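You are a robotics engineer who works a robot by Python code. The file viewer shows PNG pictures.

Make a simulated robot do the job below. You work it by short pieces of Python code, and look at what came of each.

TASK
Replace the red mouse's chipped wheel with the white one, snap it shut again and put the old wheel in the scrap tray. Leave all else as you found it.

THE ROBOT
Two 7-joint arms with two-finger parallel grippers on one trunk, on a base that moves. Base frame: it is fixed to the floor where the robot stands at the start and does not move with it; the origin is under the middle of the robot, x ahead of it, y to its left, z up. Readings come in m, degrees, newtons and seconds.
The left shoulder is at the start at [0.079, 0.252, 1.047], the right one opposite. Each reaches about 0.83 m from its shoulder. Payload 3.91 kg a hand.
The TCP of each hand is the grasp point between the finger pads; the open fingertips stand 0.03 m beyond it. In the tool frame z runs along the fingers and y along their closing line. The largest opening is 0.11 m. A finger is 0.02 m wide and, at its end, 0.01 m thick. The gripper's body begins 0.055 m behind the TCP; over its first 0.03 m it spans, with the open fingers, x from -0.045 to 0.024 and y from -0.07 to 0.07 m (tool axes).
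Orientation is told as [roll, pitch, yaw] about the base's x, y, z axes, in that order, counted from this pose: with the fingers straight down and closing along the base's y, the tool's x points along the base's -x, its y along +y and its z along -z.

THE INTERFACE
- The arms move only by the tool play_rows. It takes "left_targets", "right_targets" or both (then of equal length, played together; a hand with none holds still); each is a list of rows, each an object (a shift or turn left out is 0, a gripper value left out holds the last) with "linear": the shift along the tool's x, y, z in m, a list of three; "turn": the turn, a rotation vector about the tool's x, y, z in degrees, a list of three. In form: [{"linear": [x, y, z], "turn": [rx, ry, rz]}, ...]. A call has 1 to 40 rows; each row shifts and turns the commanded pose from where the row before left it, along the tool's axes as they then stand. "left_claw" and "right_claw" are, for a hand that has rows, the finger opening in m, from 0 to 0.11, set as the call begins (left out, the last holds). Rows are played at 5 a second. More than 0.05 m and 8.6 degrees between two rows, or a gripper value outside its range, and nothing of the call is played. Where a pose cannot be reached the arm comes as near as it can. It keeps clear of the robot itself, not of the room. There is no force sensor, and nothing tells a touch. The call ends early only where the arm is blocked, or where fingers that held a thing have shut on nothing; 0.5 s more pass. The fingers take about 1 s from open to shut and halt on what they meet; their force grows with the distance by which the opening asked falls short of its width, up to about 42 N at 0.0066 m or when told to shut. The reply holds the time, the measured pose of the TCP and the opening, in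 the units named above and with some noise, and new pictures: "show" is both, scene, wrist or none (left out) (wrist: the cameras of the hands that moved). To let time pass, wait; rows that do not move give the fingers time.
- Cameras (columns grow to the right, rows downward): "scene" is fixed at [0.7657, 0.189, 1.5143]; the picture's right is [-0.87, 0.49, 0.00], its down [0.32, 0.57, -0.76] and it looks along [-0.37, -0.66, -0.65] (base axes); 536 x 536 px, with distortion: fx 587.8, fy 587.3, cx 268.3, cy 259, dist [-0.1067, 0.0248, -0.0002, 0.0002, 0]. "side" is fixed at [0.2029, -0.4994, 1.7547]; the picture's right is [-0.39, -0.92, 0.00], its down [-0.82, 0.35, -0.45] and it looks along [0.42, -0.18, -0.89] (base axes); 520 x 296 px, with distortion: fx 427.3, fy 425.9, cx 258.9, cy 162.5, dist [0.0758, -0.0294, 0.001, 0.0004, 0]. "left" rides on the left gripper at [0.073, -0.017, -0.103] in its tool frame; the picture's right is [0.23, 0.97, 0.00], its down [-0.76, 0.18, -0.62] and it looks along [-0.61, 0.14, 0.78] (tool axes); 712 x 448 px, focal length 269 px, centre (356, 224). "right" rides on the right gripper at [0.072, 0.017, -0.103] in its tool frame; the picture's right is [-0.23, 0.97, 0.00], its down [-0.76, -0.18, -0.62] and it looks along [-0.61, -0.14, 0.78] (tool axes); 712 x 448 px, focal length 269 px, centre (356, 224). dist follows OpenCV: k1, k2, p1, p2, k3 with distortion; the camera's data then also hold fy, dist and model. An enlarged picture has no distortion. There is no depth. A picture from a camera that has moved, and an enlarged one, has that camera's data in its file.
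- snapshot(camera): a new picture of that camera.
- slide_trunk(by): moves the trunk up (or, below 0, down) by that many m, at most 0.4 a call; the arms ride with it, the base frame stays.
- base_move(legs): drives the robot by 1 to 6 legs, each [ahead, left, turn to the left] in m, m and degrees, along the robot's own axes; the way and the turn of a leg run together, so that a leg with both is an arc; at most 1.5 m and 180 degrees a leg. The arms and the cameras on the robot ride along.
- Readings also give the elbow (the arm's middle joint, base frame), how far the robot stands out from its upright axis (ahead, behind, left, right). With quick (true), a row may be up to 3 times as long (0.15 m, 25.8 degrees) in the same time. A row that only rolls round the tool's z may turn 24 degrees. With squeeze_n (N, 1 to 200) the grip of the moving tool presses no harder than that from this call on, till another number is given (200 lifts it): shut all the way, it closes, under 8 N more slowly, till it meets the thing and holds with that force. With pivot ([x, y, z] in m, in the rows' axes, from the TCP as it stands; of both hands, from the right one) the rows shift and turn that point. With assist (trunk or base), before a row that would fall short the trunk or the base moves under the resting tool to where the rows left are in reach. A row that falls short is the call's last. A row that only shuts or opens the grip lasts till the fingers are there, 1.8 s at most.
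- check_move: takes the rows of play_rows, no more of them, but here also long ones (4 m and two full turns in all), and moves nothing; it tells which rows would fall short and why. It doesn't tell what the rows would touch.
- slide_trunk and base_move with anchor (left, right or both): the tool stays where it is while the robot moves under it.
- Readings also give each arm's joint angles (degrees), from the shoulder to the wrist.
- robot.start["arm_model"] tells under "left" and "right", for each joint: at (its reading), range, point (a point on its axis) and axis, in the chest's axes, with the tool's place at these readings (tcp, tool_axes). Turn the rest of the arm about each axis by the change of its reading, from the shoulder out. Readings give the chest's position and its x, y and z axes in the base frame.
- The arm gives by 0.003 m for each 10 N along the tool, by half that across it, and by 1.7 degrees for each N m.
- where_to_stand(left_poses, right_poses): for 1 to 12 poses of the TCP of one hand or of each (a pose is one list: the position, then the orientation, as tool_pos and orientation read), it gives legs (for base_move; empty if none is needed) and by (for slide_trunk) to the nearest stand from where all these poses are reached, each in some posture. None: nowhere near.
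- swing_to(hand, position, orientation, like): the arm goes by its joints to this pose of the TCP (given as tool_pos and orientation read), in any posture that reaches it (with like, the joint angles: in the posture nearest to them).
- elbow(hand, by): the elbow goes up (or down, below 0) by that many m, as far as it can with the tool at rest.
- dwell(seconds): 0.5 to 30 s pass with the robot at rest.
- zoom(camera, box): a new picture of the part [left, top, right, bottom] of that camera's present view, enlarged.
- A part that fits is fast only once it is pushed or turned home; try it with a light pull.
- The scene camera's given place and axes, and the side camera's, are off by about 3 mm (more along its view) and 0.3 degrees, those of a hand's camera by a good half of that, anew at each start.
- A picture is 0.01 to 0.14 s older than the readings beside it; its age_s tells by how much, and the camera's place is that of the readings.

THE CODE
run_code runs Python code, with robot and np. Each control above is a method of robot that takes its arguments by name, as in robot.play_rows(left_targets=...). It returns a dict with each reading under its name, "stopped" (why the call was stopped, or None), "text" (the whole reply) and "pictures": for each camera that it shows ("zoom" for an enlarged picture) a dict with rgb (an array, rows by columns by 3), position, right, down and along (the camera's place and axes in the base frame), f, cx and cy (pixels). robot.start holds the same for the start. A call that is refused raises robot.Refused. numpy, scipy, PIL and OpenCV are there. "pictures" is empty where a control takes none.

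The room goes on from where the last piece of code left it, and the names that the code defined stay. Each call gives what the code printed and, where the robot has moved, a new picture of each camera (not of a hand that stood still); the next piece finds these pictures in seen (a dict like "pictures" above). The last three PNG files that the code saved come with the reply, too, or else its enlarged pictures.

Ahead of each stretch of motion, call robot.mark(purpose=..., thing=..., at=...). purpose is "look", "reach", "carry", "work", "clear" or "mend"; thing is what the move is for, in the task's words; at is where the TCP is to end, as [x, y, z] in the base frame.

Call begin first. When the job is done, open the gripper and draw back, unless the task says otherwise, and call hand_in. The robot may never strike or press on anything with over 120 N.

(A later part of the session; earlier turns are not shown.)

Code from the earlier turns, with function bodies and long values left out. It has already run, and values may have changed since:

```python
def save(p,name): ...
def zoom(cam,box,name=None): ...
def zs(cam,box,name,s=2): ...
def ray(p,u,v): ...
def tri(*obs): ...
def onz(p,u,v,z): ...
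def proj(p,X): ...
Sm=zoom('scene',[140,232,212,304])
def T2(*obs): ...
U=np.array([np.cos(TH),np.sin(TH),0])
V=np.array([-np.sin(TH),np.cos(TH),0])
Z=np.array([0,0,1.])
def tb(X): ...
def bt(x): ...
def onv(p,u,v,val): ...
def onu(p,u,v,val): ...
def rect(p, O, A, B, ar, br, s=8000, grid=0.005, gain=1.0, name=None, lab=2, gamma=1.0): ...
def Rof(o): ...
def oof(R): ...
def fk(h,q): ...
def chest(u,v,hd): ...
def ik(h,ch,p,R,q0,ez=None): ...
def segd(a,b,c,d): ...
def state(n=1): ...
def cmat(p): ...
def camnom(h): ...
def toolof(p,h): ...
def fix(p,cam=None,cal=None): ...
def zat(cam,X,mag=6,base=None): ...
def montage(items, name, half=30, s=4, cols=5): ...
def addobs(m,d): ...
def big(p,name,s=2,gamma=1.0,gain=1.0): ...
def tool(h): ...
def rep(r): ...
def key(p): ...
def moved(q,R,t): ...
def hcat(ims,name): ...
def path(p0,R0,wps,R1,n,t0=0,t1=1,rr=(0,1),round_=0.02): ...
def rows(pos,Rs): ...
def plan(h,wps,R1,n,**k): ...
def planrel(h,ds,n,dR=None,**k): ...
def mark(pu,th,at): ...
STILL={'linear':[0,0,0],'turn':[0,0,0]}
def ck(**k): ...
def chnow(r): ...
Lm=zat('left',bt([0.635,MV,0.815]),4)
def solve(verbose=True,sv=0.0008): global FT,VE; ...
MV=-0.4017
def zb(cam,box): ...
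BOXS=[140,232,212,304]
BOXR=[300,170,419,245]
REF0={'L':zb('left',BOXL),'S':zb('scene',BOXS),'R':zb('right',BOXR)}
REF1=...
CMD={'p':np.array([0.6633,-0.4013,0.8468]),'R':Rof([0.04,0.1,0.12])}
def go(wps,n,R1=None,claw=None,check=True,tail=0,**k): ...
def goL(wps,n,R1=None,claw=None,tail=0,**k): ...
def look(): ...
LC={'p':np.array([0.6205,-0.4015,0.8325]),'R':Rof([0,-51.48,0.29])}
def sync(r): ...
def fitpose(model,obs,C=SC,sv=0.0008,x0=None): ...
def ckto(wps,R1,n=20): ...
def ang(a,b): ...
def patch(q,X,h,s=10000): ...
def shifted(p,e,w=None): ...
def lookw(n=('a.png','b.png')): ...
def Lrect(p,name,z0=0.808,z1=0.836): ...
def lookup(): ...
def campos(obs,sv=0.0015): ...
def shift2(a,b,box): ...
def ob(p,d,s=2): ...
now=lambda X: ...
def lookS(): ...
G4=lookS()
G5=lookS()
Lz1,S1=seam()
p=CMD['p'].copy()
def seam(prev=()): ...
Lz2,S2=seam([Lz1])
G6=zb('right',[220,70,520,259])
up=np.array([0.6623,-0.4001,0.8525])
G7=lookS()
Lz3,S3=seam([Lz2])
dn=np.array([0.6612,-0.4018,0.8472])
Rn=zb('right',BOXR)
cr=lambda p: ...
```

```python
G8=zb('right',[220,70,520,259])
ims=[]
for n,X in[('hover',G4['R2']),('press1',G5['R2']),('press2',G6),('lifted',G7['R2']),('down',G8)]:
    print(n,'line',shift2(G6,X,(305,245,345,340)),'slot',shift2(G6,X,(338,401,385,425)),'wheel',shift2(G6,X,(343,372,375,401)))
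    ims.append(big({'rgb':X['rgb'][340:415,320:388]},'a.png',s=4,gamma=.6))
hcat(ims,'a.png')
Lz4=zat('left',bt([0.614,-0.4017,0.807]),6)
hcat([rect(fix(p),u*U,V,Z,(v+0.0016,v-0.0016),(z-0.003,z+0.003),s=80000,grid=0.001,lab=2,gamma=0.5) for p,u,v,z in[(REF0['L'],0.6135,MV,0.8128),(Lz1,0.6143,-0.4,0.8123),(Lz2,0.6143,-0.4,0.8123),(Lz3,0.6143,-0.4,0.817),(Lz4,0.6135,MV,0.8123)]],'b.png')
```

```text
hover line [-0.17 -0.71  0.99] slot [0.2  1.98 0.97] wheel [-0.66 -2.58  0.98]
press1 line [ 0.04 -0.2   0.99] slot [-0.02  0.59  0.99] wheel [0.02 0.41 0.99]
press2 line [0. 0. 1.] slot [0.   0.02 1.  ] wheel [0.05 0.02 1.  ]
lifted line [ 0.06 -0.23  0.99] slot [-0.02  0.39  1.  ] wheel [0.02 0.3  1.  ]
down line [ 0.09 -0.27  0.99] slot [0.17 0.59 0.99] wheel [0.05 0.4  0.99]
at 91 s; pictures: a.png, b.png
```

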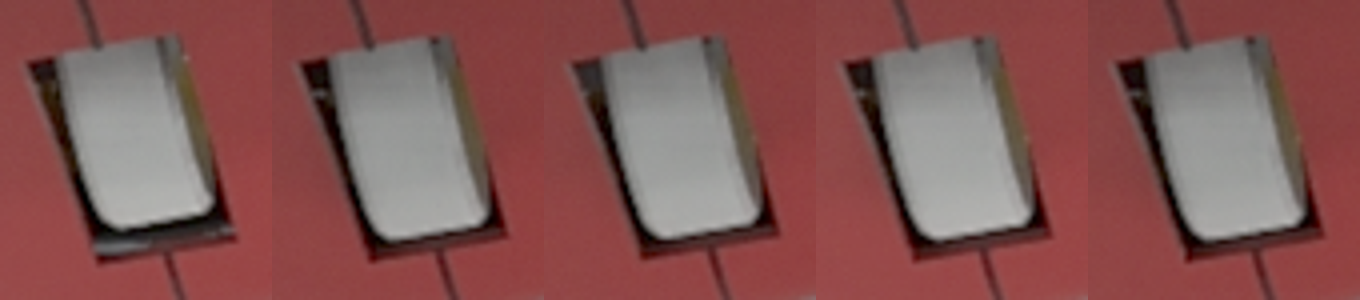

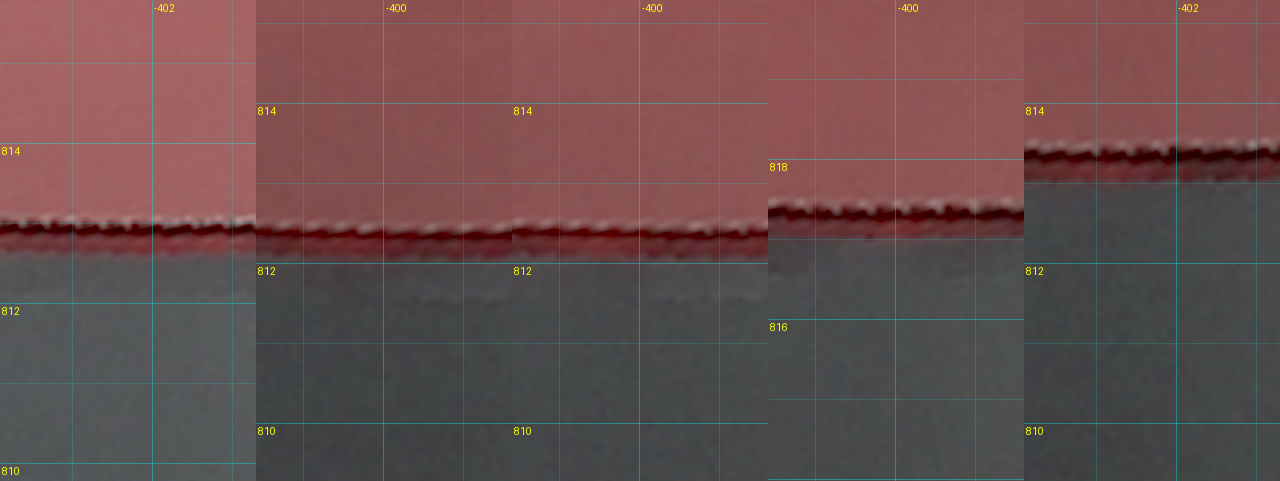

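```python
END=np.array([0.655,-0.405,0.965])
mark('clear','red mouse',END)
p=CMD['p']+[0,0,-0.0008]
r=go([p],1,check=False)
pos,Rs=path(p,CMD['R'],[p+[0,0,0.05],END],None,9);rr_=[STILL]*3+rows(pos,Rs)
LC['p'],LC['R']=tool('left')
lpos,lRs=path(LC['p'],LC['R'],[LC['p']+[-0.03,0,0.02],LC['p']+[-0.065,0.05,0.05]],None,9);lr=[STILL]*3+rows(lpos,lRs)
c=ck(left_targets=lr,right_targets=rr_);print(c)
if c.startswith('every'):
    r=robot.play_rows(left_targets=lr,right_targets=rr_,right_claw=0.085,left_claw=0.085);rep(r)
    Sf=zb('scene',BOXS);hcat([big(Sm,'a.png',s=1,gamma=.7),big(Sf,'a.png',s=1,gamma=.7)],'a.png')
    big(zb('scene',[75,175,255,360]),'b.png',gamma=.8)
    big(zat('right',bt([0.666,MV,0.82]),3.2),'c.png',gamma=.7)
```

```text
stopped None t 91.2
left [ 0.6056 -0.3996  0.8337] [  0.02 -50.02   0.2 ] w 0.0688 read [ 0.6053 -0.4     0.8334] q [120.5, -12.2, -103.5, 91.2, -138.3, 98.7, -65.1] elb [ 0.548 -0.113  1.027]
right [ 0.6616 -0.401   0.8477] [-0.16  0.06  0.15] w 0.0599 read [ 0.6609 -0.4029  0.8477] q [138.5, 23.4, -113.7, 90.1, 104.6, -73.3, 52.5] elb [ 0.459 -0.62   1.117]
cmd [ 0.6612 -0.4018  0.8464] [-0.2  0.2 -0.2]
every row is in reach
stopped None t 94.3
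left [ 0.5417 -0.3491  0.8816] [  0.19 -50.01  -0.01] w 0.085 read [ 0.5408 -0.3494  0.8819] q [136.3, -10.6, -105.6, 111.0, -122.0, 101.9, -48.9] elb [ 0.548 -0.102  1.114]
right [ 0.6554 -0.406   0.9643] [-0.08  0.14  0.11] w 0.0846 read [ 0.6552 -0.4054  0.9649] q [148.4, 25.0, -107.9, 89.0, 113.0, -84.5, 50.1] elb [ 0.44  -0.622  1.174]
at 94 s; pictures: scene, right, left, side, a.png, b.png, c.png
```

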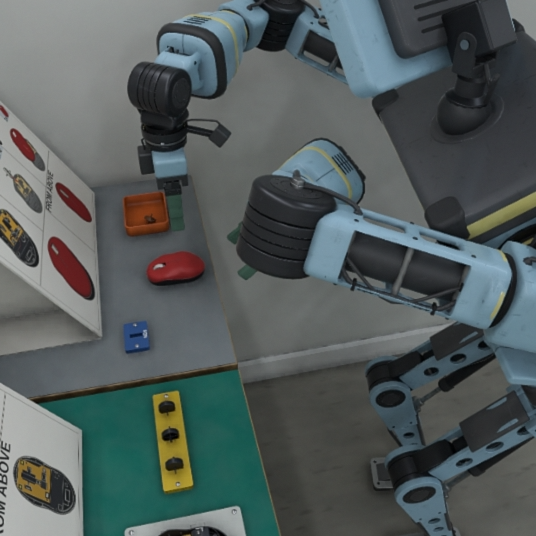

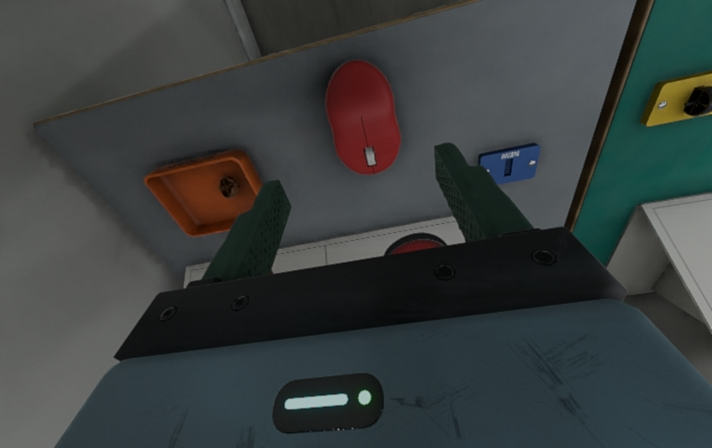

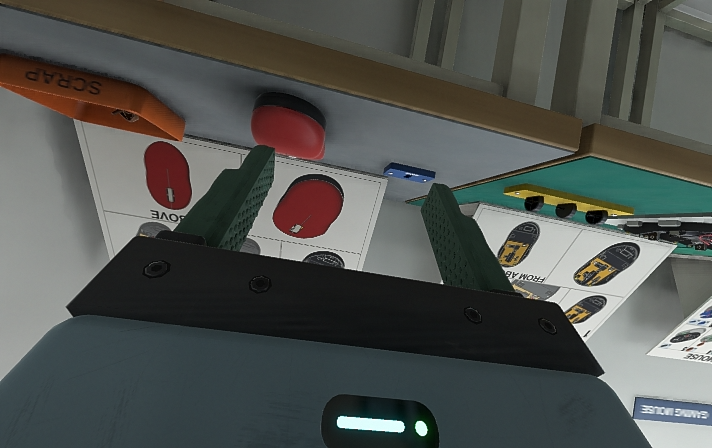

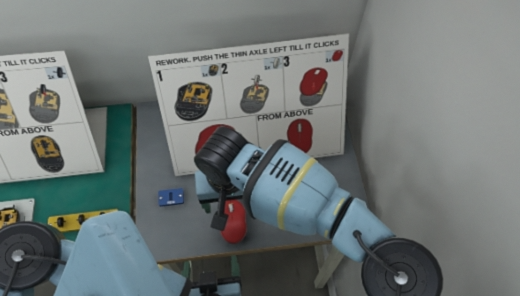

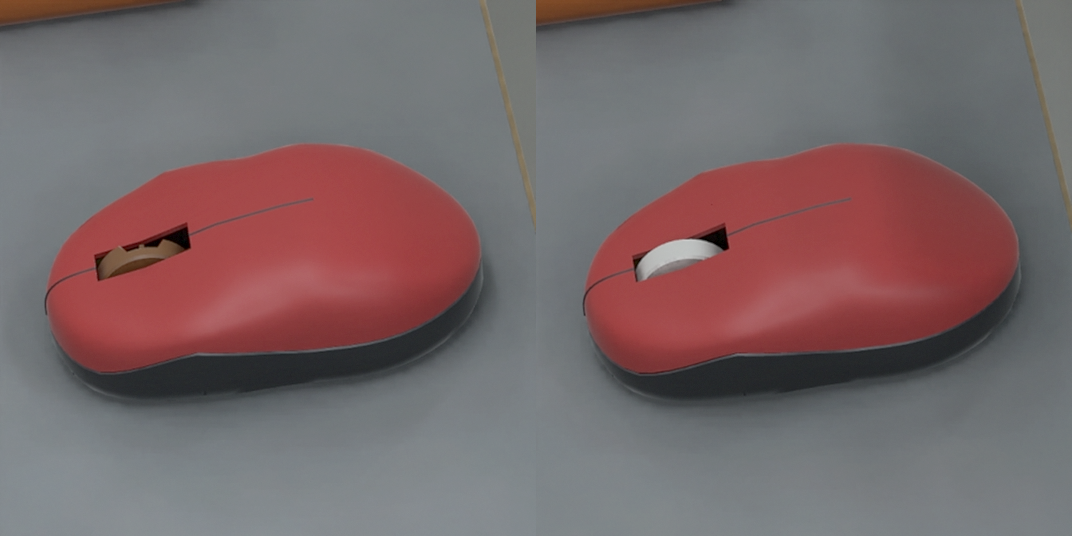

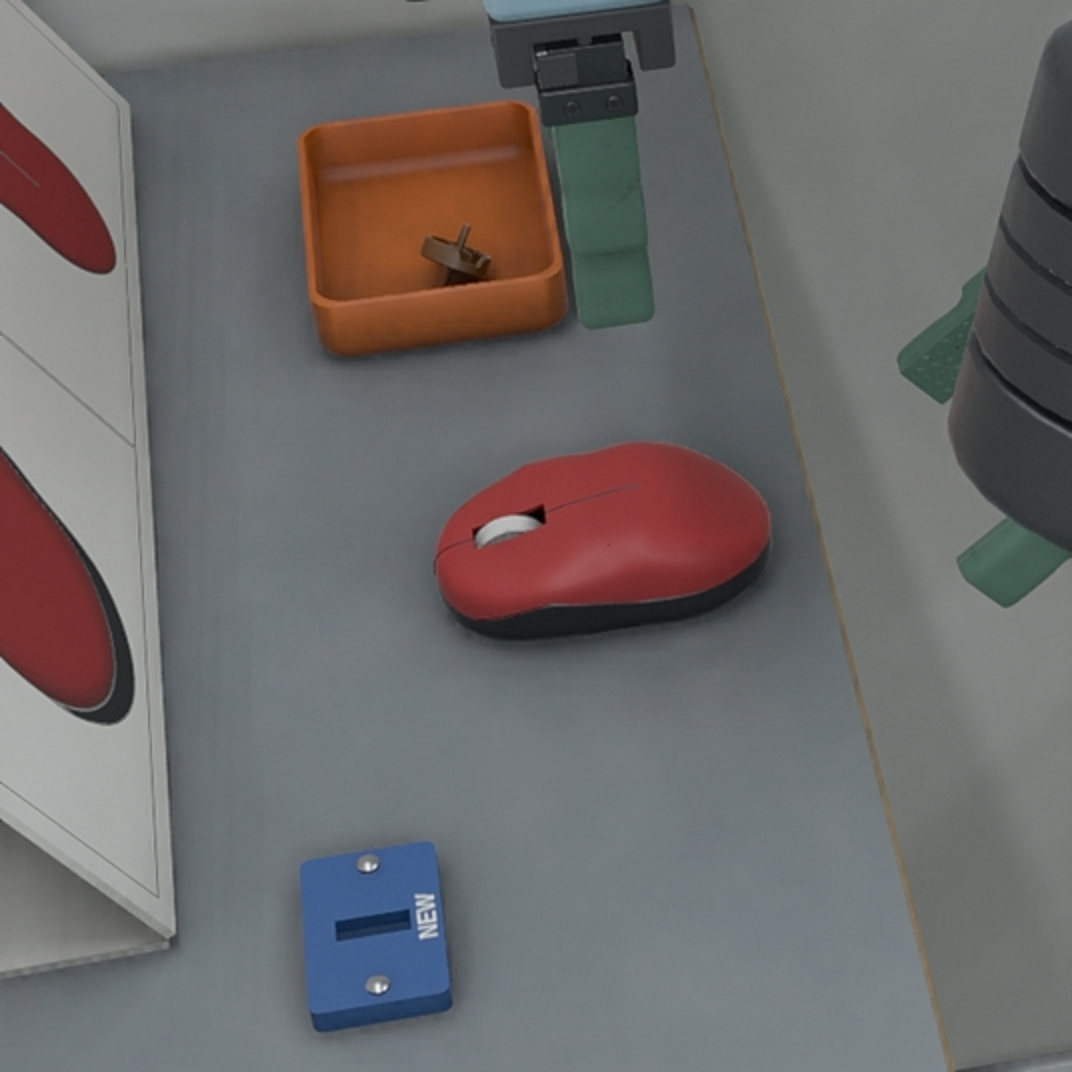

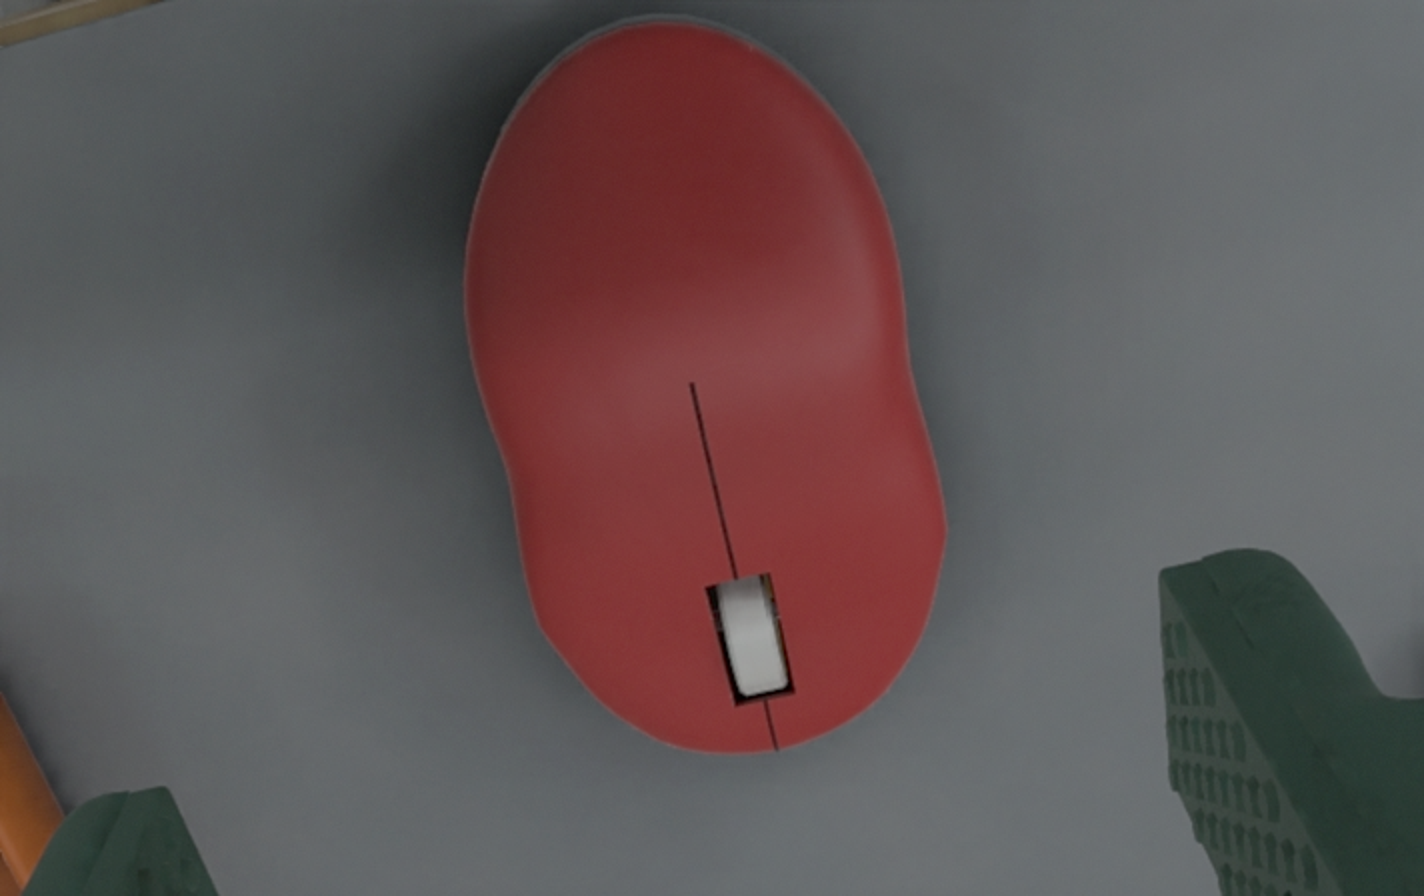

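Request:
hand_in()

```text
Handed in.
```

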